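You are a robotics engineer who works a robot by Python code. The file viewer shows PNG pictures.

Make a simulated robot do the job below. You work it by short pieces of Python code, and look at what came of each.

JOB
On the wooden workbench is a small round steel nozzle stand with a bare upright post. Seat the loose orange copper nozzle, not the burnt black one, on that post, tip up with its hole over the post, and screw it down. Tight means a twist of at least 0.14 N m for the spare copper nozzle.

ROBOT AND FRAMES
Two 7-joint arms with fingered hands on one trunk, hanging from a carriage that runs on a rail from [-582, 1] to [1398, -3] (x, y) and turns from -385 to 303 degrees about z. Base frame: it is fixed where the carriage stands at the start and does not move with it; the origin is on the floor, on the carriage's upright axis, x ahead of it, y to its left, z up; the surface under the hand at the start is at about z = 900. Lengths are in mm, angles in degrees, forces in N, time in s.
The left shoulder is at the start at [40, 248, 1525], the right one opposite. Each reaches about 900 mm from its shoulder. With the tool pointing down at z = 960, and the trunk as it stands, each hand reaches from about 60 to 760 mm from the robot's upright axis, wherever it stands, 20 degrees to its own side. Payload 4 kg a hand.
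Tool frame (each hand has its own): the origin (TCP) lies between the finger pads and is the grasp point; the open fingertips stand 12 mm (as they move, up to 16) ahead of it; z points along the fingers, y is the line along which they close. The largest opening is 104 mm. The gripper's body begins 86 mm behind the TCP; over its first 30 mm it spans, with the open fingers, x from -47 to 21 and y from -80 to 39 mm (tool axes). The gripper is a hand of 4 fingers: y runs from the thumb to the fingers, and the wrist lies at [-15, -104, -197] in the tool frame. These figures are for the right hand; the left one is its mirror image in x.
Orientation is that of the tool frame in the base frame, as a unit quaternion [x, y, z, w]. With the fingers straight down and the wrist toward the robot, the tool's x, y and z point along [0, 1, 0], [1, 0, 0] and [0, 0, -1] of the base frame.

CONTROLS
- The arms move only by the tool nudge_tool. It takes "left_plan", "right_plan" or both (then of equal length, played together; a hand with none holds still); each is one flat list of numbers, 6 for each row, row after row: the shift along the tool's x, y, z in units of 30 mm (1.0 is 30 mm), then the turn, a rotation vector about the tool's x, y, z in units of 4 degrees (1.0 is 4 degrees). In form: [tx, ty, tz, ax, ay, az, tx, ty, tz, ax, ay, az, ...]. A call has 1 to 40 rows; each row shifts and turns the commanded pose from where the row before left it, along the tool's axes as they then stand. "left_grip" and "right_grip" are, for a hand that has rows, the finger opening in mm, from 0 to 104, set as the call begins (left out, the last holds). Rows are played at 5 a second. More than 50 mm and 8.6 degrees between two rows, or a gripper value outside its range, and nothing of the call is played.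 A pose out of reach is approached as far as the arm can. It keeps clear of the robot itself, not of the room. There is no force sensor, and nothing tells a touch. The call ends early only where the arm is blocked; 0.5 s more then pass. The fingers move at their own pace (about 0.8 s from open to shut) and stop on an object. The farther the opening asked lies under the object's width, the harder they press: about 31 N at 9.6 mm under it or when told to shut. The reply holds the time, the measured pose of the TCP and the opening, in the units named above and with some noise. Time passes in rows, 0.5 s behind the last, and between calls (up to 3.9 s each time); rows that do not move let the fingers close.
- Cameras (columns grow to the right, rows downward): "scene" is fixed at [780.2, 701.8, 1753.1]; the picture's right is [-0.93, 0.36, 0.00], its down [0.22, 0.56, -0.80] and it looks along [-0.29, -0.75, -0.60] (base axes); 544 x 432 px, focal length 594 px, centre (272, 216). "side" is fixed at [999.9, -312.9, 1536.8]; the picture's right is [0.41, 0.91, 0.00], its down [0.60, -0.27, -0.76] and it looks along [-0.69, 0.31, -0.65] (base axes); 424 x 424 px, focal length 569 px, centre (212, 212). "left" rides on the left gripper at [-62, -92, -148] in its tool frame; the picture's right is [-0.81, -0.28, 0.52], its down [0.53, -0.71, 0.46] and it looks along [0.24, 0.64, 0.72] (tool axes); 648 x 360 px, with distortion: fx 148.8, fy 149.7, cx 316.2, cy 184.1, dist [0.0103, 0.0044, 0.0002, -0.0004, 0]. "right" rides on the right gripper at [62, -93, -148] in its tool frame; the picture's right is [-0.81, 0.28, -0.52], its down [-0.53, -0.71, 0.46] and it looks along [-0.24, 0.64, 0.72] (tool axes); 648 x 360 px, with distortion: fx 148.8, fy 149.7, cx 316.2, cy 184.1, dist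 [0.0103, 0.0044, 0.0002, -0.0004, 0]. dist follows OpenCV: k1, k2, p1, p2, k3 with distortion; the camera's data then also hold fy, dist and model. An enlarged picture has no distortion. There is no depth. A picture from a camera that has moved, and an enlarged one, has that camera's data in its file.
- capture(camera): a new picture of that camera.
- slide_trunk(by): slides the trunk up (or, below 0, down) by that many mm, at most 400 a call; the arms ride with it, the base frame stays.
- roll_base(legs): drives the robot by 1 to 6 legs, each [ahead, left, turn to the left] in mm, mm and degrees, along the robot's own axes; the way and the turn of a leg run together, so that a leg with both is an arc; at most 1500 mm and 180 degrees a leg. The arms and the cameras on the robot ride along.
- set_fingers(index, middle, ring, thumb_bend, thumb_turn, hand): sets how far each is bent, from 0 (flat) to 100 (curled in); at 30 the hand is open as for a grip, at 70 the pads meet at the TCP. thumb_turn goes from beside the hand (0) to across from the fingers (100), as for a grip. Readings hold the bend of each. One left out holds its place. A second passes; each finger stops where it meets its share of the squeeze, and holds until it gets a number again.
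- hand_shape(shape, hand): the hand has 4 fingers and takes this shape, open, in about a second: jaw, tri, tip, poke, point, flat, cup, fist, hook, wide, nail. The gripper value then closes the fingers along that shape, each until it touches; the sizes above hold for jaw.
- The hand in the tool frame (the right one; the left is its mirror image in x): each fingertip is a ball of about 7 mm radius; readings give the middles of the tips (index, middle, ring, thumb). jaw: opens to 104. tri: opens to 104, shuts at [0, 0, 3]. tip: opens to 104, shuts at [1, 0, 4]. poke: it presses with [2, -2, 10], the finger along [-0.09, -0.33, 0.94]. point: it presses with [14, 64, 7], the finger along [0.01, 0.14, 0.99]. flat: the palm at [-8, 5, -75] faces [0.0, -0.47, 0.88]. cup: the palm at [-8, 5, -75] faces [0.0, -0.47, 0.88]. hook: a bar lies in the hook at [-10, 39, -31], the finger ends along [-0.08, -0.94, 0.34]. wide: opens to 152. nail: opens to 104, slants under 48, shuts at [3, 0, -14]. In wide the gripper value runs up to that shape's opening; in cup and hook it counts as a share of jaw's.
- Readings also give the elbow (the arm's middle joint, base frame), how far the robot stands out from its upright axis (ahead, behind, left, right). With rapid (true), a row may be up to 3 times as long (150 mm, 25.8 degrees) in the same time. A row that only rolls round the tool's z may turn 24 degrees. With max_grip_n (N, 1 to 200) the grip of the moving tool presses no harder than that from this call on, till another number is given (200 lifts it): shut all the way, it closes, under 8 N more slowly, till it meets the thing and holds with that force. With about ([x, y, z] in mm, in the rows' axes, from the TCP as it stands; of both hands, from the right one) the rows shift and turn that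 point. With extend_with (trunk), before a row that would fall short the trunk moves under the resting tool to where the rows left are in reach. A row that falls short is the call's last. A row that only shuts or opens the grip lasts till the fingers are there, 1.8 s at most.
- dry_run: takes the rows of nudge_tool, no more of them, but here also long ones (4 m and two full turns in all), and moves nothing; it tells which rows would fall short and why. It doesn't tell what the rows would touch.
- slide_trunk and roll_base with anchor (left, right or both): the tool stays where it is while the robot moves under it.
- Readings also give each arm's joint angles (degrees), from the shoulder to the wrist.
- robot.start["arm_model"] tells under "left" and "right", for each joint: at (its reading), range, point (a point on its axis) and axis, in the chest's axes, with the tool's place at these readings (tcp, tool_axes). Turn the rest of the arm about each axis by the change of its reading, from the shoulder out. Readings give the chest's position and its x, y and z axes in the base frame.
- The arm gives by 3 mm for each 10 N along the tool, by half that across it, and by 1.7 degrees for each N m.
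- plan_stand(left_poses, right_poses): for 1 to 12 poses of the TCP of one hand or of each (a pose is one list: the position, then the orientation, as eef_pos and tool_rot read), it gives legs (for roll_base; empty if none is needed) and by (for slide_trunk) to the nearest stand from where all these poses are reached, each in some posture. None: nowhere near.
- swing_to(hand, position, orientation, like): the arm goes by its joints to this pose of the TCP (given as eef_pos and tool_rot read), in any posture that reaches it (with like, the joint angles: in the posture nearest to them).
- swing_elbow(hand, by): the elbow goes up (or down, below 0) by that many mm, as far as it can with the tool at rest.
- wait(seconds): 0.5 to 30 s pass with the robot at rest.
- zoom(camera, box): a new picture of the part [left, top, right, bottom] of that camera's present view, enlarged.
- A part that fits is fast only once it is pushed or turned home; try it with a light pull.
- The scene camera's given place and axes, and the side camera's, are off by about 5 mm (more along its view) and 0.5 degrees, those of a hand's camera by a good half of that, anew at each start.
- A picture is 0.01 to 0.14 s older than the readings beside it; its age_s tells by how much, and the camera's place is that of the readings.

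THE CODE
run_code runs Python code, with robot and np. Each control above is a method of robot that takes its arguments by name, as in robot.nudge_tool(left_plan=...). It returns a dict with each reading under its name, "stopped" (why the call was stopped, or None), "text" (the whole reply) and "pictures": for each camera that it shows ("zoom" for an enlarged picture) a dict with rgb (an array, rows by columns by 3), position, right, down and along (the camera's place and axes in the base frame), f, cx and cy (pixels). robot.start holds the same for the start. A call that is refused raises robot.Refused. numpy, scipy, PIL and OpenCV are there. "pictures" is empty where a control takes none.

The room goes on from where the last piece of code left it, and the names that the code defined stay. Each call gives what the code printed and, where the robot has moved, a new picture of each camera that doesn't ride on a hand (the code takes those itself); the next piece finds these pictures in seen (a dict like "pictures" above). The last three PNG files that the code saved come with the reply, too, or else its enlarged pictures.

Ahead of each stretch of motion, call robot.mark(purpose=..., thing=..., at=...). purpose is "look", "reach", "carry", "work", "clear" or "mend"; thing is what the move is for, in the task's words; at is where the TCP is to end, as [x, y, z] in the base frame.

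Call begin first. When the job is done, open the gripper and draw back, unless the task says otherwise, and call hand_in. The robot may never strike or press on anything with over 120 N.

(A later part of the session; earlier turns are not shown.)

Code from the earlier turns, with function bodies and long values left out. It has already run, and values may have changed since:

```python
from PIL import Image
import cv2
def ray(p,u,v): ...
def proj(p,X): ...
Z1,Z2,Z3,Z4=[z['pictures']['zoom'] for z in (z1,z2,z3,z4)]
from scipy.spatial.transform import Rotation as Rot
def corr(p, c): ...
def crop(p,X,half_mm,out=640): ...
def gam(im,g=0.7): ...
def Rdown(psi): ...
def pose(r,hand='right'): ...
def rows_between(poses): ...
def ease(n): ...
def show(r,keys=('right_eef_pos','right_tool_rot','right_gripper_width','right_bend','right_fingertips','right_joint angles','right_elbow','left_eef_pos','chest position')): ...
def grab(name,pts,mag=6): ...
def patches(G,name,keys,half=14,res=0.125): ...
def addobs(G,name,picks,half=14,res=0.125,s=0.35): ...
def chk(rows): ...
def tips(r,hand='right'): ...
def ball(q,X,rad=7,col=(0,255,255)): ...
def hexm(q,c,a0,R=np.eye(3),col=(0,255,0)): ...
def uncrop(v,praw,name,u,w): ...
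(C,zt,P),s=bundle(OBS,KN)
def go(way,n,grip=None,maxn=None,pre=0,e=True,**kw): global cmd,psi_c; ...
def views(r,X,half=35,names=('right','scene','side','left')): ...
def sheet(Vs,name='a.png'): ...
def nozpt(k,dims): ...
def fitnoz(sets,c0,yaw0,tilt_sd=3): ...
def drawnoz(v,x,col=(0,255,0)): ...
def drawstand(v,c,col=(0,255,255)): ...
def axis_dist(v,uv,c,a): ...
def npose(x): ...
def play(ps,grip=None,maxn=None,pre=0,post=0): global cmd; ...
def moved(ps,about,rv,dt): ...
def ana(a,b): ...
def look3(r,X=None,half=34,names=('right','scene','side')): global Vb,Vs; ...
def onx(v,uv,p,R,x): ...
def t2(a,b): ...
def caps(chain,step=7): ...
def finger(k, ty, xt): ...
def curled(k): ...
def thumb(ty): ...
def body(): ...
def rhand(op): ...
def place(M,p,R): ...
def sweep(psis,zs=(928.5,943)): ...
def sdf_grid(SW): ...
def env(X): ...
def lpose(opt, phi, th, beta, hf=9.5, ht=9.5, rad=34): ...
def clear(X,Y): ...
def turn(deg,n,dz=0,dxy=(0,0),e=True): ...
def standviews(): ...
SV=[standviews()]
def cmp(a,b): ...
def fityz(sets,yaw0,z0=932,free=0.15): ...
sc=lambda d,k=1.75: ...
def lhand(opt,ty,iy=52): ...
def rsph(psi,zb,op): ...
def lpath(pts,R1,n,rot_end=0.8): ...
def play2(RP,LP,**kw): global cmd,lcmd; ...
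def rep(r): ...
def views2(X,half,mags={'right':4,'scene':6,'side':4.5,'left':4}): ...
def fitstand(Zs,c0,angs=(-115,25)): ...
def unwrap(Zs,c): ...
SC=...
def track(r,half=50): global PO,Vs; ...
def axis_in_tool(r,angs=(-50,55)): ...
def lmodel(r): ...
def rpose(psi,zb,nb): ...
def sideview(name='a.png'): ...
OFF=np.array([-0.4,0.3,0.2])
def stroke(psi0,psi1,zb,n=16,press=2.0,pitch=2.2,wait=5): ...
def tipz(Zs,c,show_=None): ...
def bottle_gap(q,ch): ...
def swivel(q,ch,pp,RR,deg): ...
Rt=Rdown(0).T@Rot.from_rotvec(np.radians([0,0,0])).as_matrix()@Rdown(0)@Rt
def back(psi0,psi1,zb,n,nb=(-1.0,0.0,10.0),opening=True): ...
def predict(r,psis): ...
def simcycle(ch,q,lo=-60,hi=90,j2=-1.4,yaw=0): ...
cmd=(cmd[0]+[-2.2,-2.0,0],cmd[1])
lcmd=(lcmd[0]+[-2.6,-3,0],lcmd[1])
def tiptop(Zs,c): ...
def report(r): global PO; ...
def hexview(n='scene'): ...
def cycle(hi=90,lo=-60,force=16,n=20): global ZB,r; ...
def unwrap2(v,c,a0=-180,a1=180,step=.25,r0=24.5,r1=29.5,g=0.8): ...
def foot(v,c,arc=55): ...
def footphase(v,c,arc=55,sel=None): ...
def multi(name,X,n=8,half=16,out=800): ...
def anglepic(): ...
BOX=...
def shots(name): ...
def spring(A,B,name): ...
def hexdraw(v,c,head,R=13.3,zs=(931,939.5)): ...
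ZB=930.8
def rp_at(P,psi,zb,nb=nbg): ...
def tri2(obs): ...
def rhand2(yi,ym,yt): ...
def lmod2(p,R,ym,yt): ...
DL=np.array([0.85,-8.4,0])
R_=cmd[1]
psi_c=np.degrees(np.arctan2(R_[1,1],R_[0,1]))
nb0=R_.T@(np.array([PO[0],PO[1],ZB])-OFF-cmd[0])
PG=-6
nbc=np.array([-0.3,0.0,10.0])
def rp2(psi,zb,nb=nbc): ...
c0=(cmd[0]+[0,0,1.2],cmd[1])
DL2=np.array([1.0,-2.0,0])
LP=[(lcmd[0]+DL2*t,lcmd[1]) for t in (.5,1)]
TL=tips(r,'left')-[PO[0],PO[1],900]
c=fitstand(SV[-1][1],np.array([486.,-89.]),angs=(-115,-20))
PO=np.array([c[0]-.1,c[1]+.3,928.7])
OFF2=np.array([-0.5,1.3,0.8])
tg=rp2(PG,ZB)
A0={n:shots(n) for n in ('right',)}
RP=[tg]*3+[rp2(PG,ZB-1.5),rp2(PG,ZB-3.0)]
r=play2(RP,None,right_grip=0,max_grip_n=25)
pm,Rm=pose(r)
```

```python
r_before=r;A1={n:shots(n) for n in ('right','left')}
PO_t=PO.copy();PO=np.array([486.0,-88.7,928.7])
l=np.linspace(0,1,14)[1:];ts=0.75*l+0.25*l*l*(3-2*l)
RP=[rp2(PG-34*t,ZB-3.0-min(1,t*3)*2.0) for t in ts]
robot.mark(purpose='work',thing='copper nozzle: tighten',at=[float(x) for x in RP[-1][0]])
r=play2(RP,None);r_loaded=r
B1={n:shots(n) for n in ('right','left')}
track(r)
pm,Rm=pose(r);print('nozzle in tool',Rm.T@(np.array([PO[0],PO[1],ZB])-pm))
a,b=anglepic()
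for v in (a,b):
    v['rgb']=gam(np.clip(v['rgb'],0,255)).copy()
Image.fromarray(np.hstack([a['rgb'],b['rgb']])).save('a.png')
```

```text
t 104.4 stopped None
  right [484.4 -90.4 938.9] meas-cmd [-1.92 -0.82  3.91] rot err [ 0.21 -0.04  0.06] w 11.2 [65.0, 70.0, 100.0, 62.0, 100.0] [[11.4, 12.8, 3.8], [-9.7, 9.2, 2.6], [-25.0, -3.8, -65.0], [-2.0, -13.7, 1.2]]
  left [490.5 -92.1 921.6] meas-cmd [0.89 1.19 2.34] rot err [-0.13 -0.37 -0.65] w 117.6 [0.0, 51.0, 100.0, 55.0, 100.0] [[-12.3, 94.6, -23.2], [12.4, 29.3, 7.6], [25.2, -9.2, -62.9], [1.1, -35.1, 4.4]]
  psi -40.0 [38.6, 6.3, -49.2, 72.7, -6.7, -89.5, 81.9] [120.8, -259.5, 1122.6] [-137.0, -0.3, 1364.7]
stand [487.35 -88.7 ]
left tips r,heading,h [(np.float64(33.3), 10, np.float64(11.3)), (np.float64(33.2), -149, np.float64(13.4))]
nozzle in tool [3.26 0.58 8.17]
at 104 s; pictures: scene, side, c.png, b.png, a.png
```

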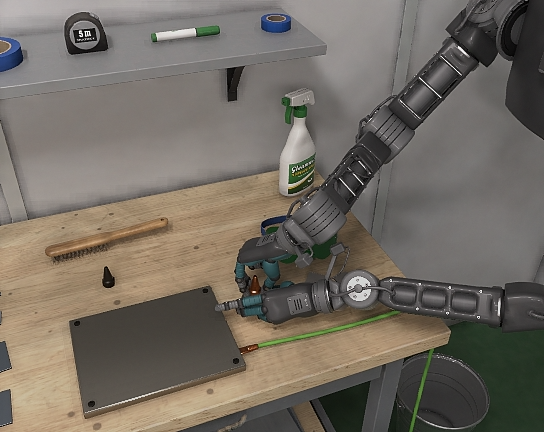

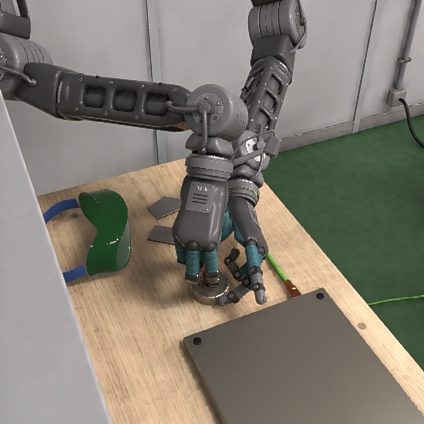

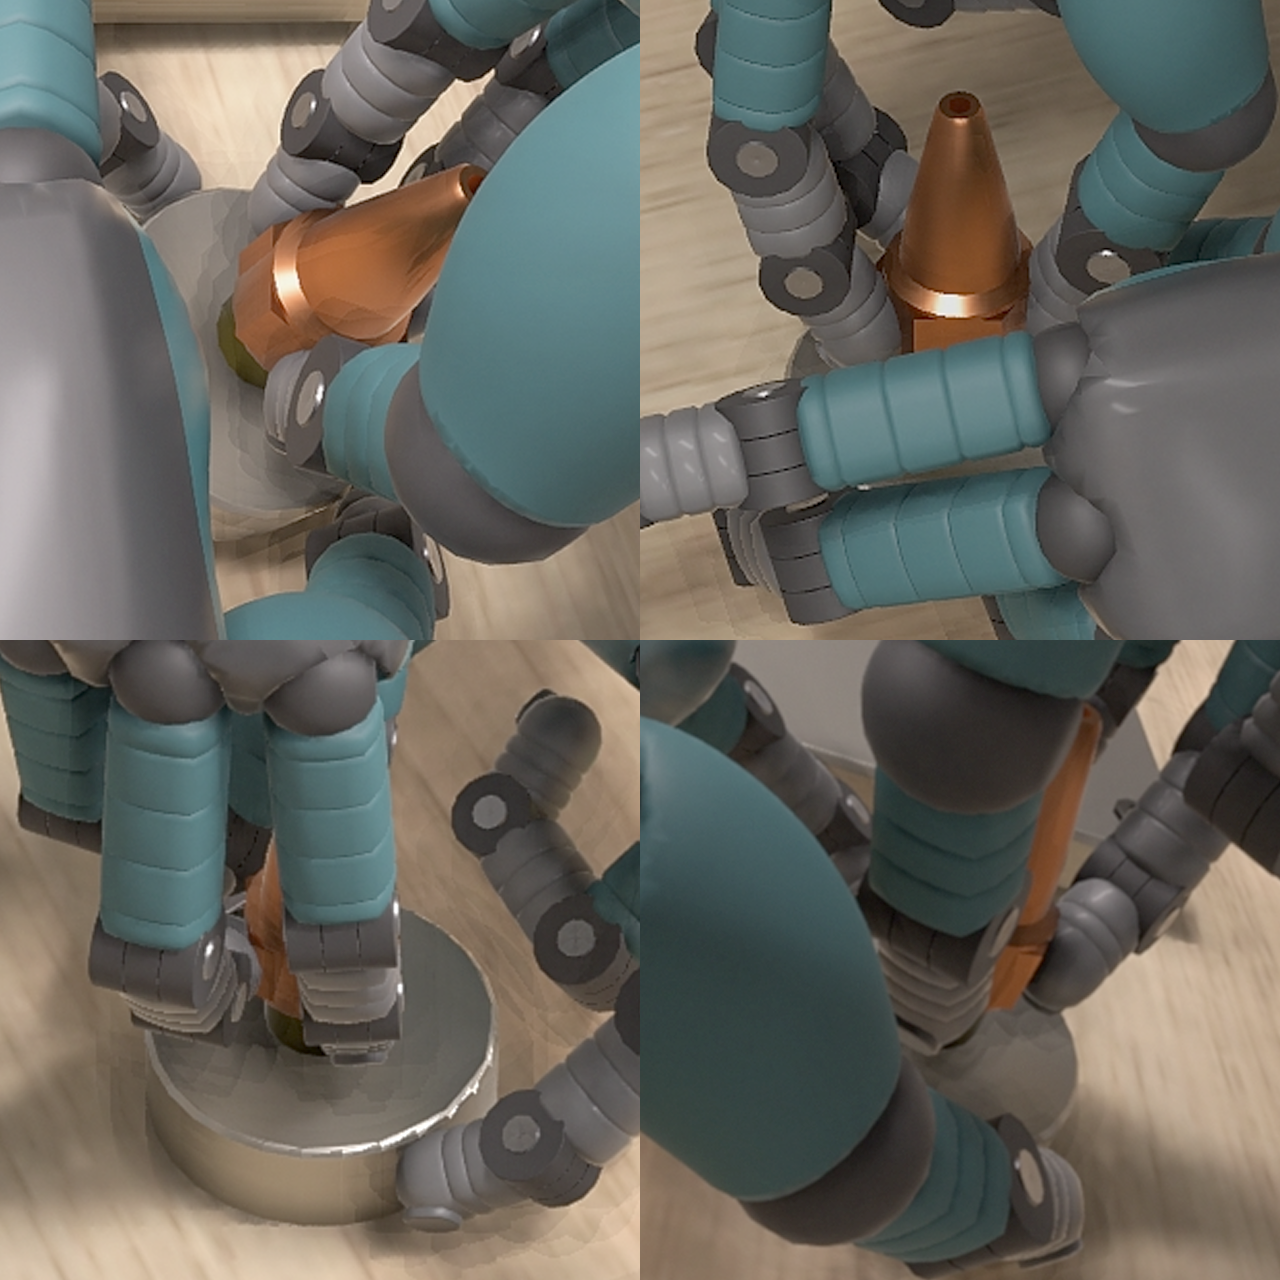

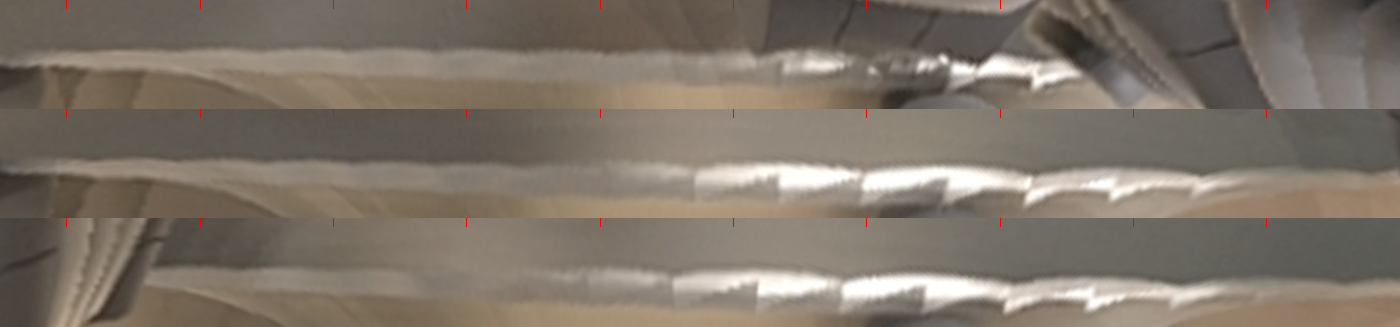

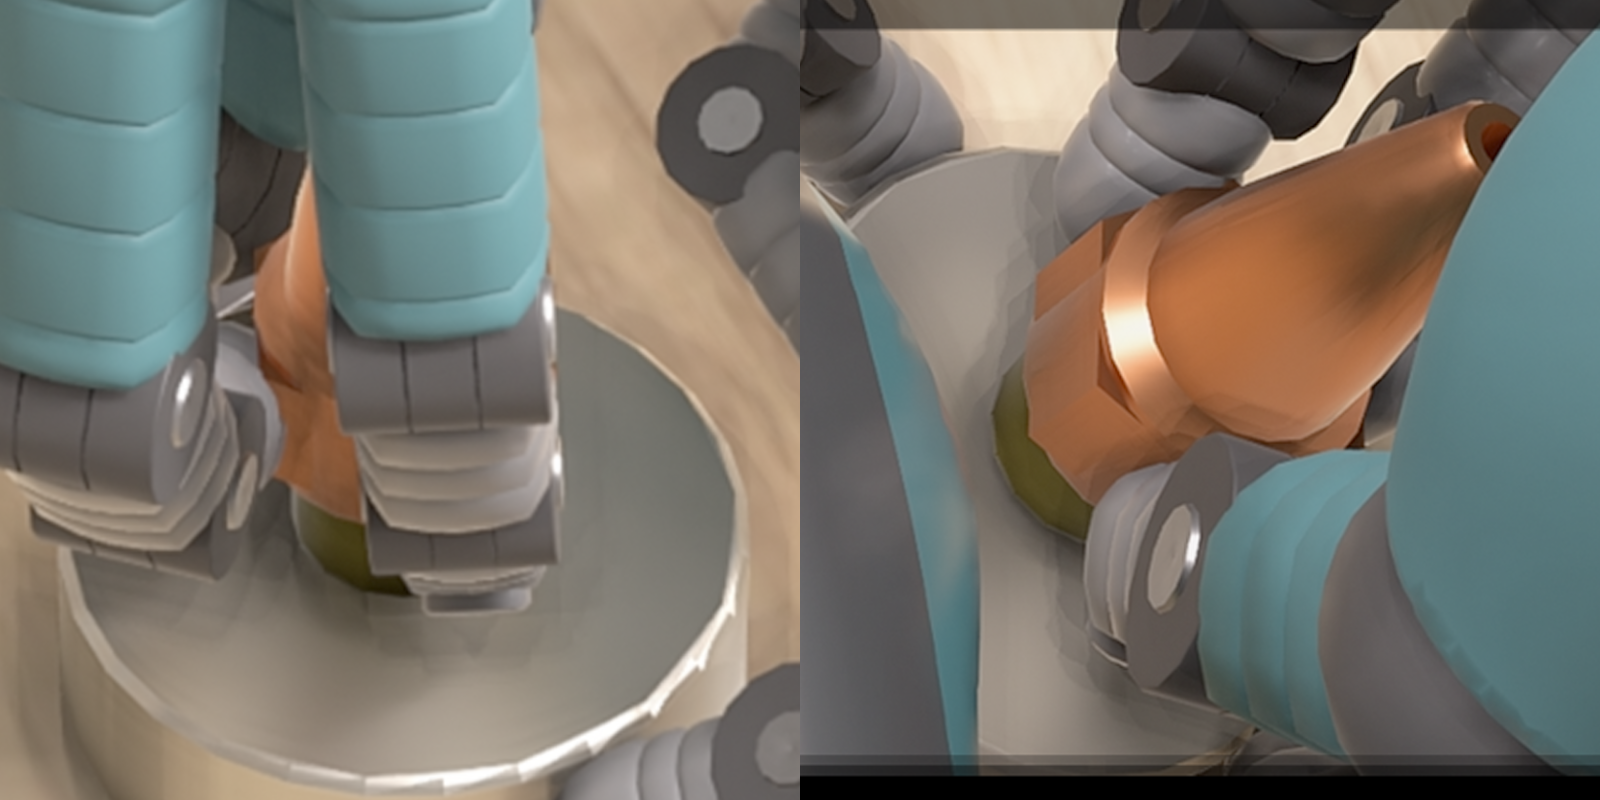

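```python
spring(A1['left'],B1['left'],'left')
def hexstrip(Zs,c,z0=936,z1=943):
    v=corr(Zs,C['scene']);h=np.arctan2(v['position'][1]-c[1],v['position'][0]-c[0]);n=np.array([np.cos(h),np.sin(h),0]);t=np.array([-np.sin(h),np.cos(h),0])
    S,Z=np.meshgrid(np.arange(-16,16,.025),np.arange(z1+5,z0,-.05))
    P=np.array([c[0],c[1],0])+11.5*n+S[...,None]*t+Z[...,None]*np.array([0,0,1.])
    uv=proj(v,P.reshape(-1,3));im=cv2.remap(Zs['rgb'],(uv[:,0]-.5).reshape(S.shape).astype(np.float32),(uv[:,1]-.5).reshape(S.shape).astype(np.float32),cv2.INTER_CUBIC)
    im=gam(im,.55).copy()
    for s in range(-15,16): cv2.line(im,(int((s+16)/.025),0),(int((s+16)/.025),18 if s%5==0 else 8),(0,255,255),1)
    return im
Image.fromarray(np.vstack([hexstrip(SV[i][0],SC[i]) for i in (-4,-3,-2,-1)])).save('a.png')
print(SC[-4:])
```

```text
left turn deg [-0.021, 0.006, -0.052] shift mm [ 0.48 -0.44 -0.12] points 224 inliers 126
[array([489.6 , -86.85]), array([486.3, -89. ]), array([485.9, -89. ]), array([487.35, -88.7 ])]
at 104 s; pictures: a.png
```

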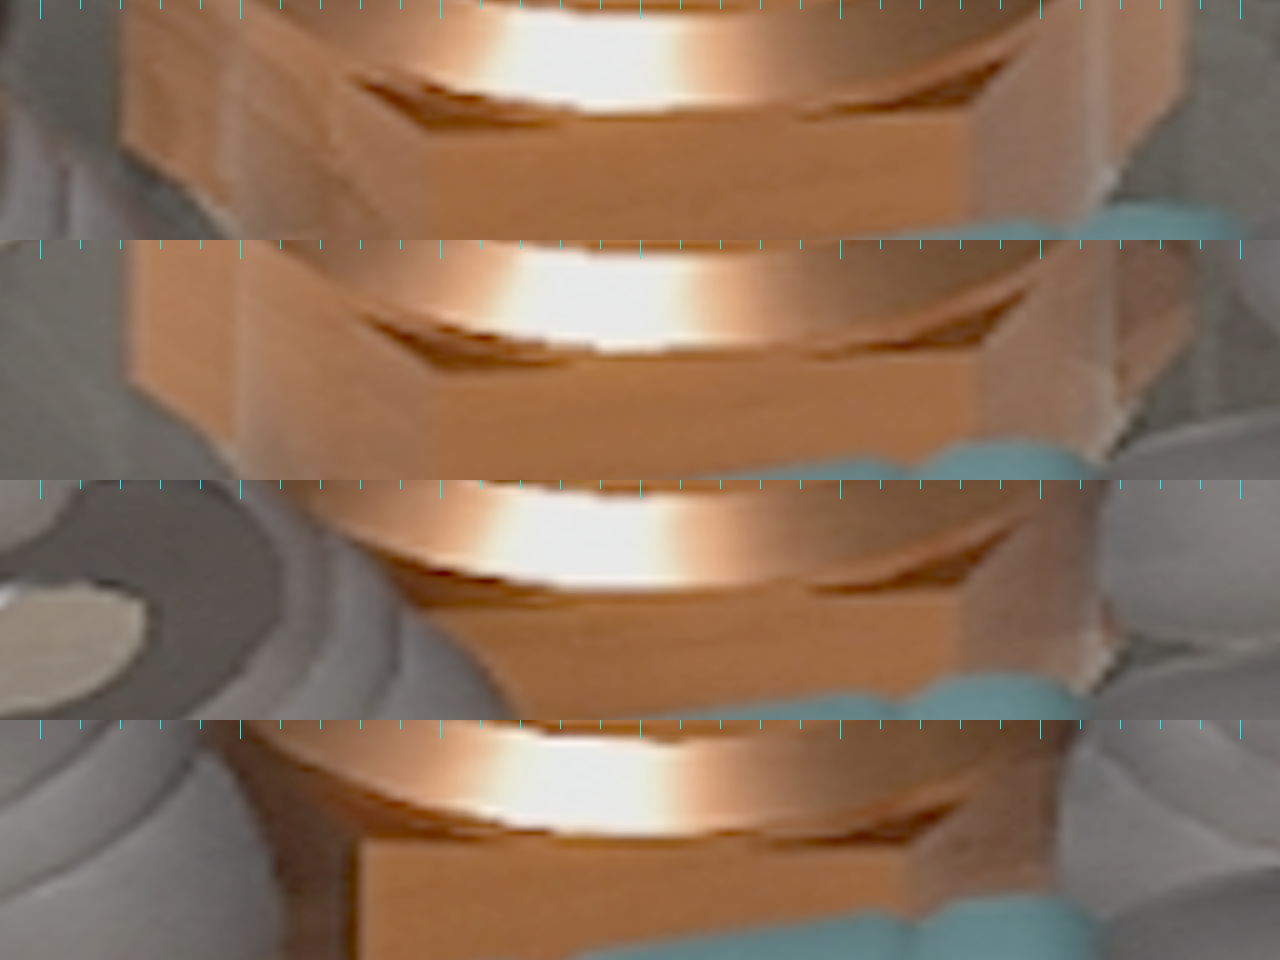

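```python
def camR(p):
    A=np.c_[p['right'],p['down'],p['along']];U,_,Vt=np.linalg.svd(A);return U@Vt
for nm,S in (('A0',A0),('A1',A1),('B1',B1)):
    print(nm,len(S['right']),[np.round(p['right'],5).tolist() for p in S['right']][:4])
Ra=Rot.from_matrix([camR(p) for p in A1['right']]).mean();Rb=Rot.from_matrix([camR(p) for p in B1['right']]).mean();R00=Rot.from_matrix([camR(p) for p in A0['right']]).mean()
print('A1->B1',np.degrees((Rb*Ra.inv()).as_rotvec()),'A0->B1',np.degrees((Rb*R00.inv()).as_rotvec()))
Ra=Rot.from_matrix([camR(p) for p in A1['left']]).mean();Rb=Rot.from_matrix([camR(p) for p in B1['left']]).mean();print('left',np.degrees((Rb*Ra.inv()).as_rotvec()))
print(BOX)
print(r['text'])
```

```text
A0 3 [[0.1651, -0.8404, 0.5164], [0.1651, -0.8404, 0.5164], [0.1651, -0.8404, 0.5164]]
A1 3 [[0.1637, -0.8414, 0.5152], [0.1637, -0.8414, 0.5152], [0.1637, -0.8414, 0.5152]]
B1 3 [[-0.329, -0.7904, 0.5167], [-0.329, -0.7904, 0.5167], [-0.329, -0.7904, 0.5167]]
A1->B1 [ -0.09   0.18 -33.71] A0->B1 [ -0.03   0.   -33.72]
left [ 0.01 -0.   -0.01]
{'right': [[0, 0, 324, 180], [0, 180, 324, 360], [250, 0, 574, 180]], 'left': [[324, 180, 648, 360], [0, 0, 324, 180], [150, 0, 474, 180], [200, 180, 524, 360]]}
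time: 104.4
left_eef_pos: [490.5, -92.1, 921.6]
left_tool_rot: [0.541, 0.686, -0.234, 0.427]
left_gripper_width: 117.6
left_shape: fingers
left_bend: [0.0, 51.0, 100.0, 55.0, 100.0]
left_fingertips: [[-12.3, 94.6, -23.2], [12.4, 29.3, 7.6], [25.2, -9.2, -62.9], [1.1, -35.1, 4.4]]
left_joint angles: [24.1, 4.7, -46.7, 67.3, -24.6, -16.5, 111.1]
left_elbow: [56.7, 252.1, 1078.5]
right_eef_pos: [484.4, -90.4, 938.9]
right_tool_rot: [0.906, 0.423, 0.014, 0.015]
right_gripper_width: 11.2
right_shape: tri
right_bend: [65.0, 70.0, 100.0, 62.0, 100.0]
right_fingertips: [[11.4, 12.8, 3.8], [-9.7, 9.2, 2.6], [-25.0, -3.8, -65.0], [-2.0, -13.7, 1.2]]
right_joint angles: [38.6, 6.3, -49.2, 72.7, -6.7, -89.5, 81.9]
right_elbow: [120.8, -259.5, 1122.6]
right joints allow a turn about the tool's z of: [50.0, -150.0]
trunk travel left (down, up): [-486.0, 277.0]
robot x, y, heading: [-134.3, 0.3, -0.1]
stands out: [719.0, 94.0, 333.0, 341.0]
chest position: [-137.0, -0.3, 1364.7]
chest axes: [[1.0, -0.0031, 0.0001], [0.0031, 1.0, -0.0005], [-0.0001, 0.0005, 1.0]]
at 104 s; pictures: none, as the robot has not moved
```

```python
PO_meas=PO.copy();PO=np.array([486.0,-88.7,928.7])
RP=[rp2(-40,ZB-5.0)]+[rp2(-40-9*t,ZB-5.0) for t in (.2,.45,.7,.9,1)]
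robot.mark(purpose='work',thing='copper nozzle: tighten',at=[float(x) for x in RP[-1][0]])
r=play2(RP,None,right_grip=0,max_grip_n=31);r_loaded=r
PO=PO_meas
B2={n:shots(n) for n in ('right','left')}
Rb2=Rot.from_matrix([camR(p) for p in B2['right']]).mean();Ra=Rot.from_matrix([camR(p) for p in A1['right']]).mean()
print('A1->B2 (commanded -43)',np.degrees((Rb2*Ra.inv()).as_rotvec()))
print('left',np.degrees((Rot.from_matrix(camR(B2['left'][0]))*Rot.from_matrix(camR(A1['left'][0])).inv()).as_rotvec()))
track(r)
pm,Rm=pose(r);print('nozzle in tool',Rm.T@(np.array([PO[0],PO[1],ZB])-pm))
Image.fromarray(np.vstack([hexstrip(SV[i][0],SC[i]) for i in (-3,-2,-1)])).save('a.png')
```

```text
t 105.9 stopped None
  right [485.1 -87.9 938.7] meas-cmd [-1.29  1.66  3.71] rot err [ 0.36 -0.15  0.23] w 11.2 [64.0, 70.0, 100.0, 63.0, 100.0] [[8.0, 14.1, 4.2], [-8.6, 9.0, 2.4], [-25.0, -3.8, -65.0], [-2.0, -13.7, 1.2]]
  left [491.3 -92.1 920.7] meas-cmd [1.69 1.19 1.44] rot err [-0.11 -0.44 -0.79] w 116.4 [0.0, 51.0, 100.0, 56.0, 100.0] [[-12.3, 94.6, -23.2], [12.4, 29.3, 7.6], [25.2, -9.2, -62.9], [3.0, -33.1, 4.2]]
  psi -48.8 [40.4, 3.0, -49.1, 68.0, -8.1, -93.9, 88.9] [126.9, -241.6, 1131.5] [-136.3, 0.9, 1364.0]
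A1->B2 (commanded -43) [ -0.15   0.22 -42.56]
left [ 0.03 -0.08 -0.08]
stand [488.3  -85.85]
left tips r,heading,h [(np.float64(32.8), 5, np.float64(10.5)), (np.float64(32.5), -146, np.float64(11.3))]
nozzle in tool [ 3.76 -0.03  7.96]
at 106 s; pictures: scene, side, c.png, b.png, a.png
```

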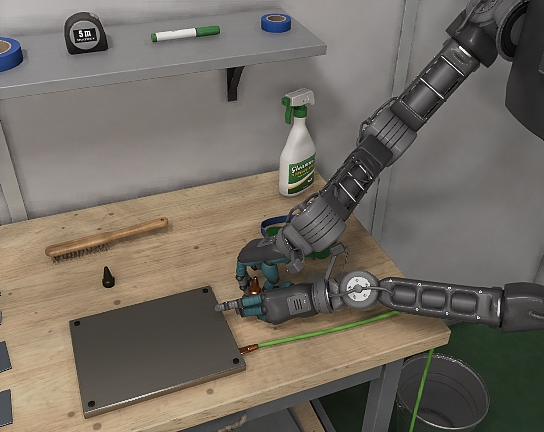

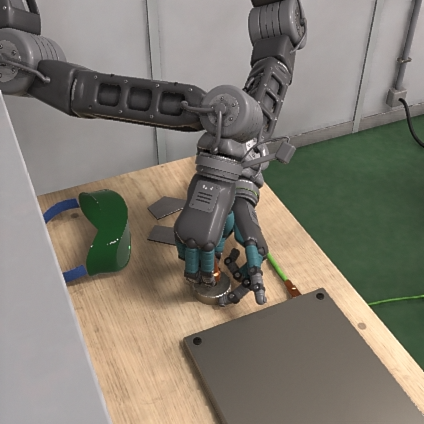

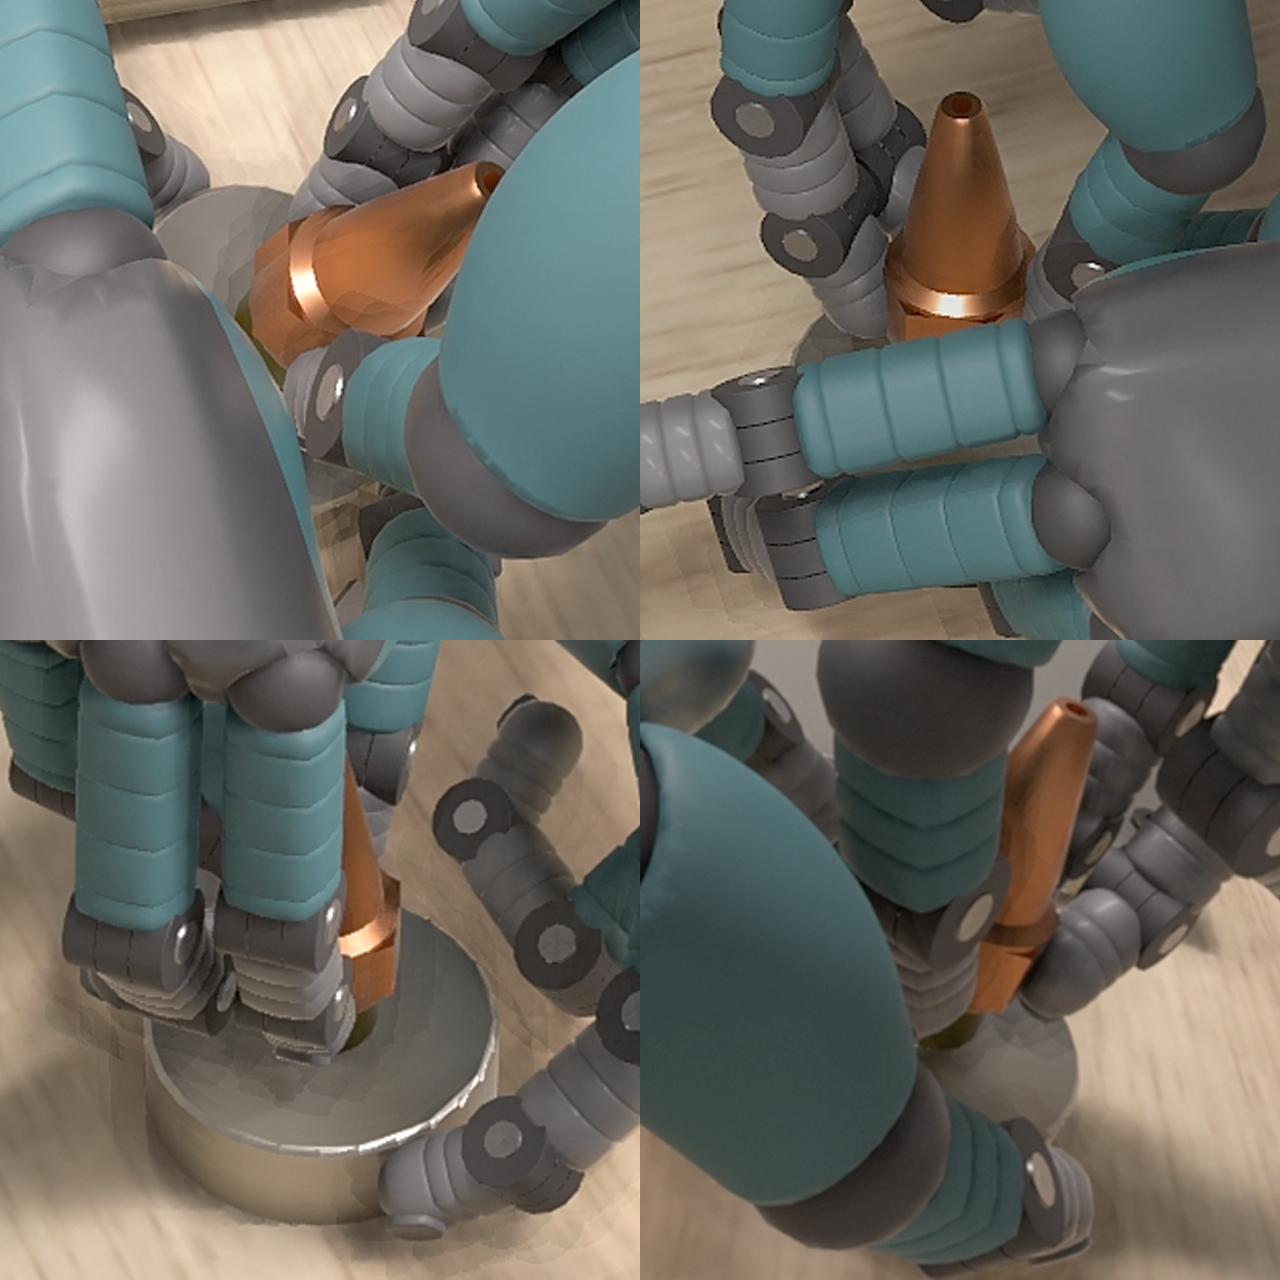

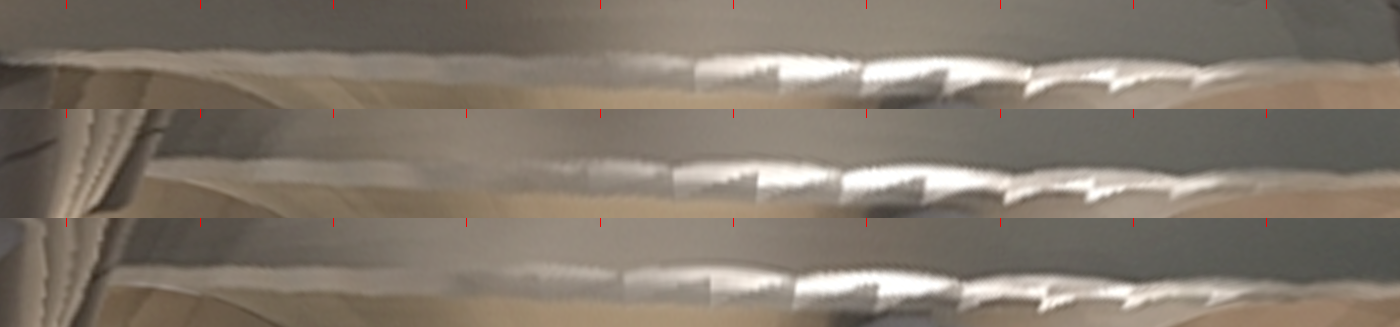

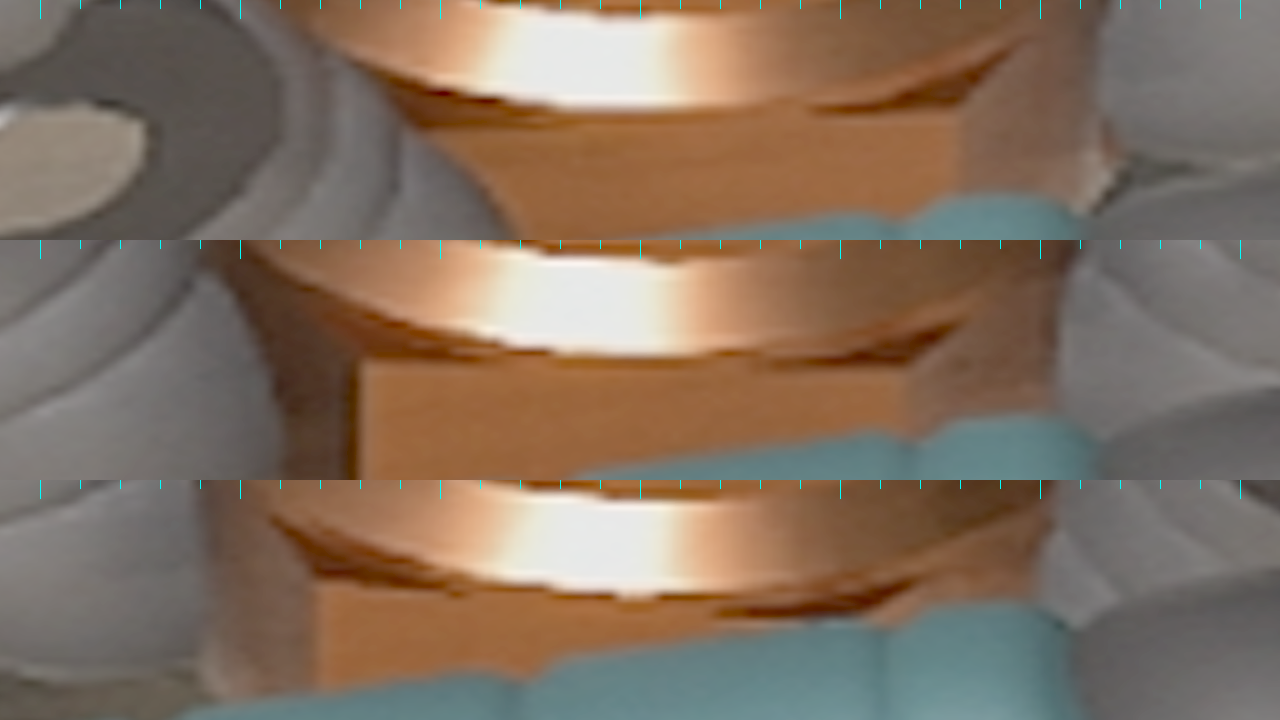

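```python
def postunwrap(Zs,c,name='side',a0=-110,a1=60):
    v=corr(Zs,C[name]);A,Rr=np.meshgrid(np.radians(np.arange(a0,a1,.125)),np.arange(7.5,10.5,.02))
    uv=proj(v,np.c_[(c[0]+Rr*np.cos(A)).ravel(),(c[1]+Rr*np.sin(A)).ravel(),np.full(A.size,917.7)])
    im=cv2.remap(Zs['rgb'],(uv[:,0]-.5).reshape(A.shape).astype(np.float32),(uv[:,1]-.5).reshape(A.shape).astype(np.float32),cv2.INTER_CUBIC)
    g=im[...,2].astype(float);lo=g[:25].mean(0);hi=g[-25:].mean(0);e=7.5+3*np.mean(1-np.clip((g-lo)/np.maximum(hi-lo,5),0,1),0)
    im=gam(im,.55).copy()
    for d in range(a0,a1,10): cv2.line(im,(int((d-a0)/.125),0),(int((d-a0)/.125),8),(255,0,0),1)
    return im,np.degrees(A[0]),e
def phase(a,e,lo,hi,n=16):
    m=(a>lo)&(a<hi);x=np.radians(a[m]);B=np.c_[np.ones(m.sum()),x,x*x,x**3,np.cos(n*x),np.sin(n*x)];k=np.linalg.lstsq(B,e[m],rcond=None)[0]
    return round(np.degrees(np.arctan2(k[5],k[4]))/n,1),round(np.hypot(k[4],k[5]),3)
ims=[]
for nm,Zs,c,lo,hi in [('start',Z3,SC[0],-85,35)]+[(i,SV[i][1],SC[i],-85,-10) for i in (-8,-6)]:
    im,a,e=postunwrap(Zs,c);ims.append(im);print(nm,c,phase(a,e,lo,hi),phase(a,e,-80,-12))
Image.fromarray(np.vstack(ims)).save('a.png')
```

```text
start [492.25 -78.6 ] (np.float64(5.6), np.float64(0.013)) (np.float64(-11.0), np.float64(0.047))
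-8 [497.15 -92.  ] (np.float64(5.0), np.float64(0.11)) (np.float64(4.8), np.float64(0.14))
-6 [487.85 -84.15] (np.float64(10.3), np.float64(0.036)) (np.float64(9.9), np.float64(0.027))
at 106 s; pictures: a.png
```

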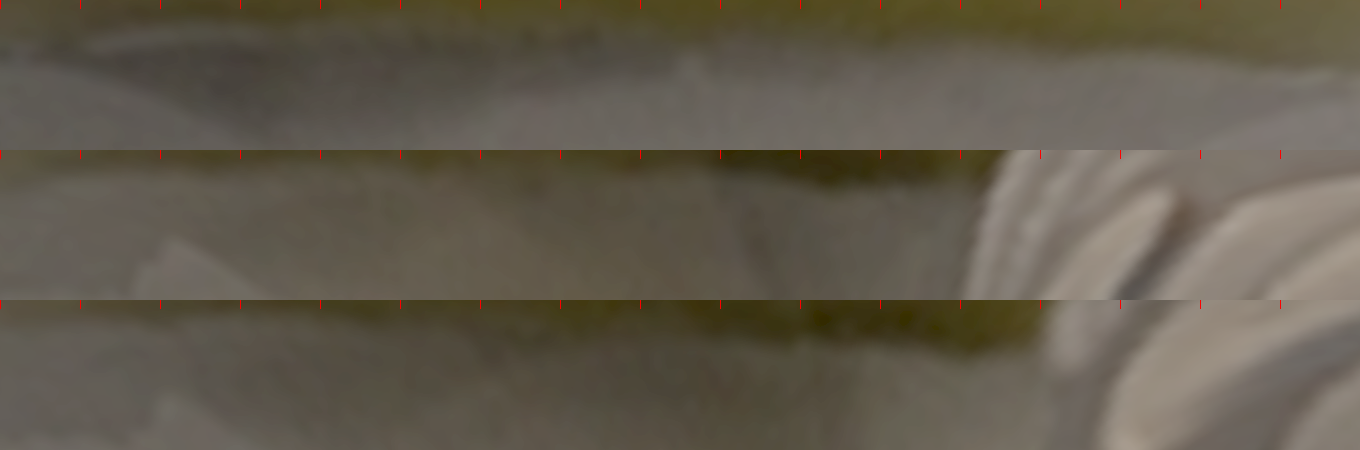

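```python
X=np.array([PO[0],PO[1],921.])
M={n:multi(n,X,12,16,800) for n in ('side','right','left')}
def st(im):
    im=im.astype(float);lo,hi=np.percentile(im,1),np.percentile(im,90);return (255*np.clip((im-lo)/(hi-lo),0,1)**.7).astype(np.uint8)
z0=crop(corr(Z3,C['side']),[SC[0][0],SC[0][1],925],16,800)
ims=[st(M[n]['rgb']) for n in M]+[st(z0['rgb'])]
Image.fromarray(np.vstack([np.hstack(ims[:2]),np.hstack(ims[2:])])).save('a.png')
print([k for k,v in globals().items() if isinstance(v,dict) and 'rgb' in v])
print(np.round(np.array(SC),1).tolist())
```

```text
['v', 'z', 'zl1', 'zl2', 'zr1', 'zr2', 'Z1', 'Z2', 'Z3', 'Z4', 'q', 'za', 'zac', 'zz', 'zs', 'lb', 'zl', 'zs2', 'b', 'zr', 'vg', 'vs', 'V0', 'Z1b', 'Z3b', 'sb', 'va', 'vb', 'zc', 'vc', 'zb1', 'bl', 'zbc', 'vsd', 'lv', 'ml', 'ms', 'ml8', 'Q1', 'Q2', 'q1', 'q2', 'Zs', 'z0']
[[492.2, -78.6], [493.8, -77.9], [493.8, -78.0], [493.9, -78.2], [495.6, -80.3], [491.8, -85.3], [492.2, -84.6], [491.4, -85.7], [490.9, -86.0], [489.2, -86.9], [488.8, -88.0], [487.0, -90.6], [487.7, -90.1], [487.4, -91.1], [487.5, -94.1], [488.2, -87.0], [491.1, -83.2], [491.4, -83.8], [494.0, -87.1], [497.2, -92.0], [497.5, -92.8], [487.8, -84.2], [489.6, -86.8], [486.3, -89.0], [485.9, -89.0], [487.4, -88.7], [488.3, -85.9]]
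at 106 s; pictures: a.png
```

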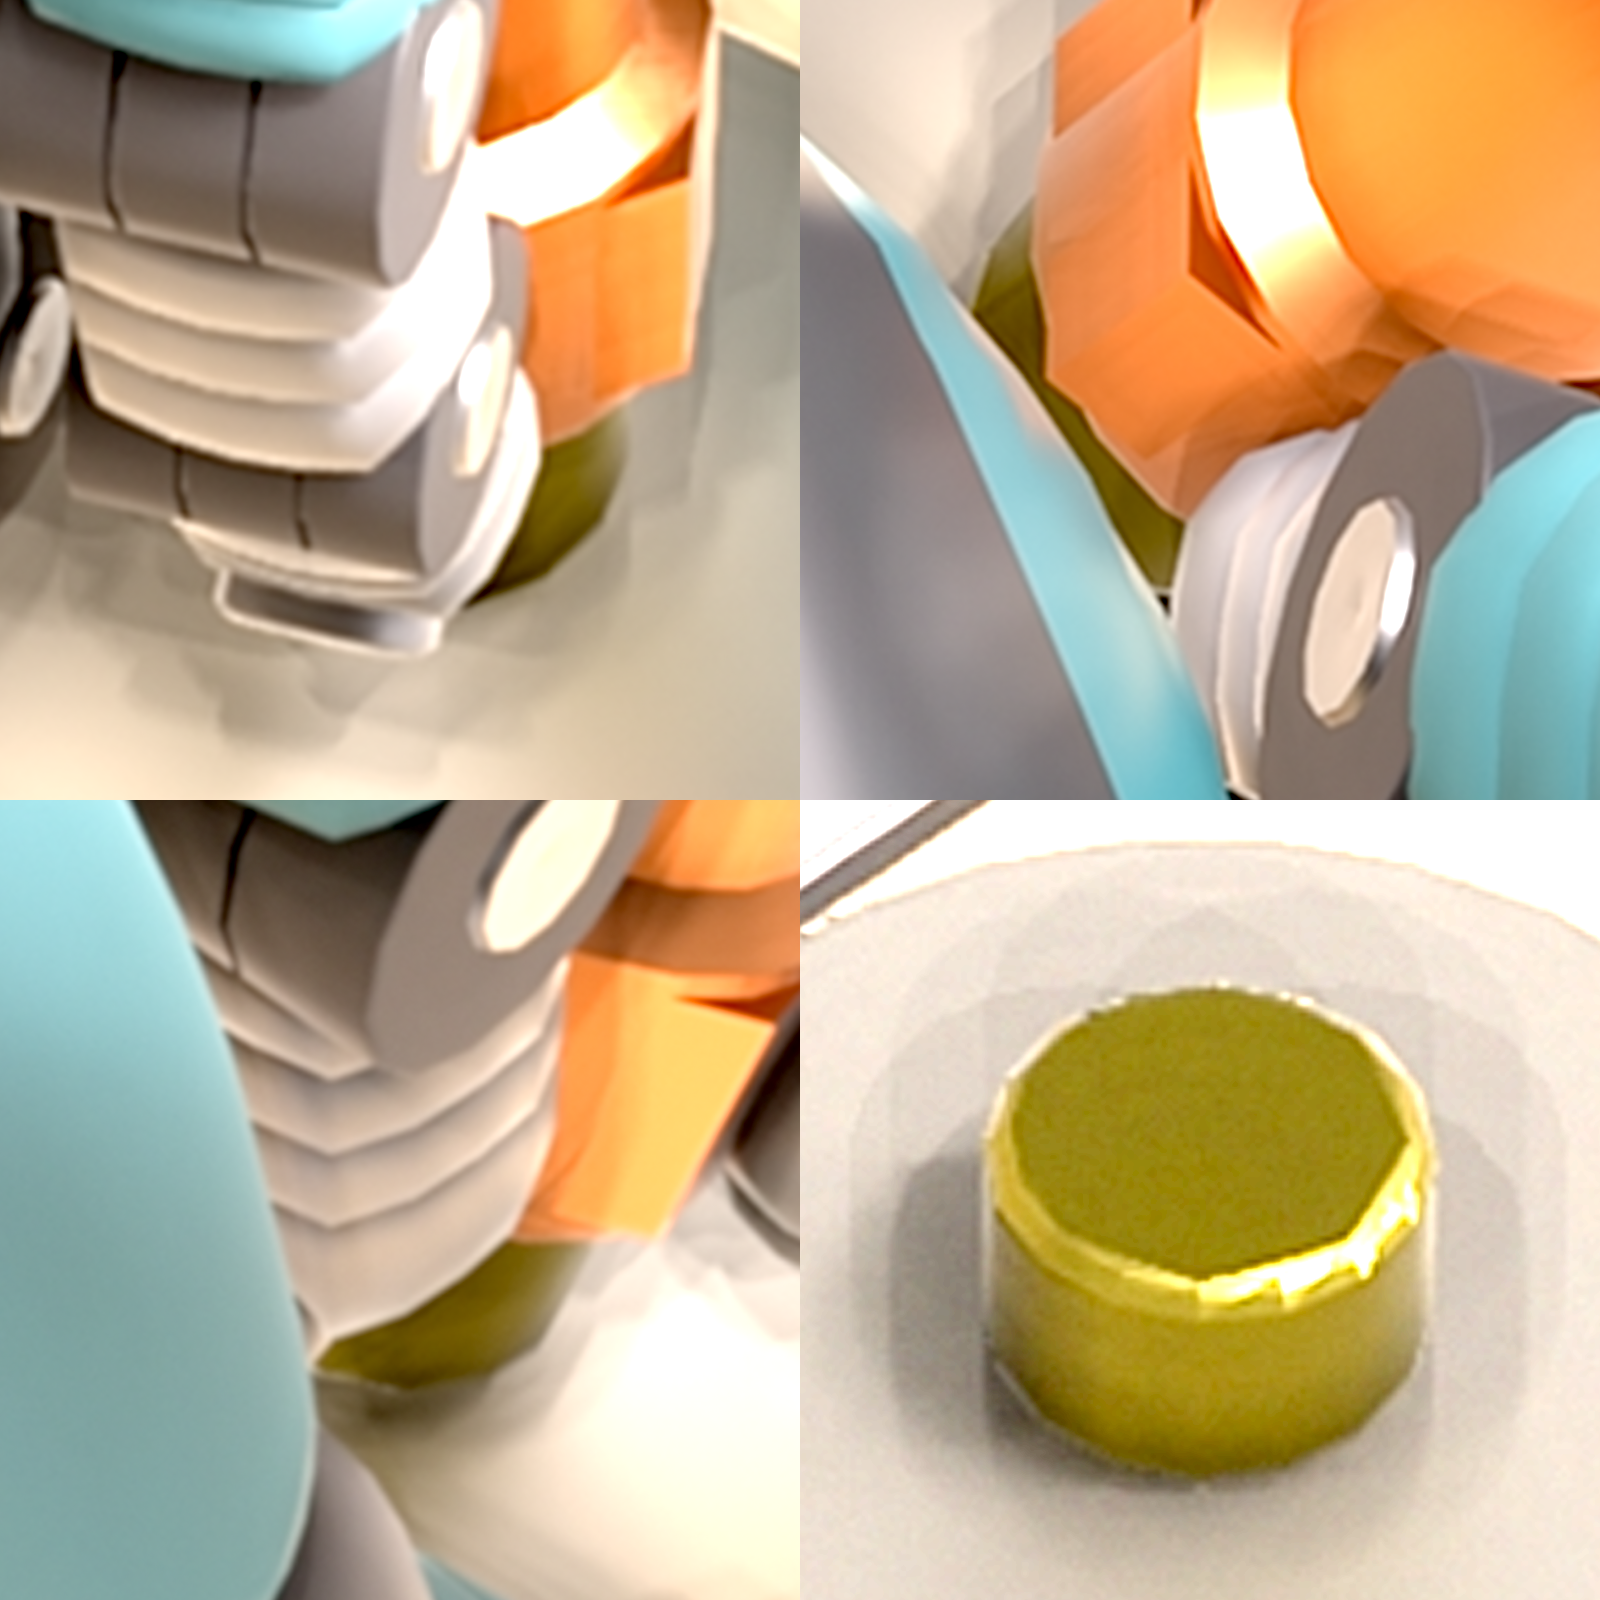

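```python
def onz(v,u,z):
    o,d=ray(v,*u);return o+d*(z-o[2])/d[2]
def heads(v,us,c,z=917.7):
    P=np.array([onz(v,u,z)[:2] for u in us]);d=P-np.array(c[:2]);h=np.degrees(np.arctan2(d[:,1],d[:,0]))
    e=np.diff(P,axis=0);n=np.degrees(np.arctan2(e[:,1],e[:,0]))-90
    print(' r',np.hypot(*d.T).round(1),'head',h.round(1),'mod',(h%22.5).round(1),'from chords',((n-11.25)%22.5).round(1))
heads(M['side'],[(546,575),(600,523)],SC[-1]);heads(M['left'],[(410,590),(492,578),(543,540)],PO);heads(M['right'],[(187,255)],PO)
heads(z0,[(258,632),(330,665),(407,677),(490,664),(557,630),(607,580)],SC[0])
heads(z0,[(400,518),(480,510),(568,474)],SC[0],927.9)
# whole history of the rim's facets
Image.fromarray(np.vstack([unwrap(Z3,SC[0])[35:95]]+[unwrap(s_[1],c)[35:95] for s_,c in list(zip(SV,SC))[1:]])).save('b.png');print(len(SV),len(SC))
```

```text
r [8.6 8.9] head [20.6 43.6] mod [20.6 21.1] from chords [16.5]
 r [7.  7.2 7.7] head [-167.  -134.6 -106.4] mod [13.   0.4  6.1] from chords [15.6 17.1]
 r [9.9] head [25.] mod [2.5] from chords []
 r [8.1 8.1 8.2 8.3 8.5 8.9] head [-68.3 -44.4 -22.2   1.5  23.6  45.7] mod [21.7  0.6  0.3  1.5  1.1  0.7] from chords [ 1.  20.6 21.4 20.9 17.2]
 r [8.9 9.  9.3] head [-24.4  -3.8  21.3] mod [20.6 18.7 21.3] from chords [17.3 15.7]
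26 27
at 106 s; pictures: b.png
```

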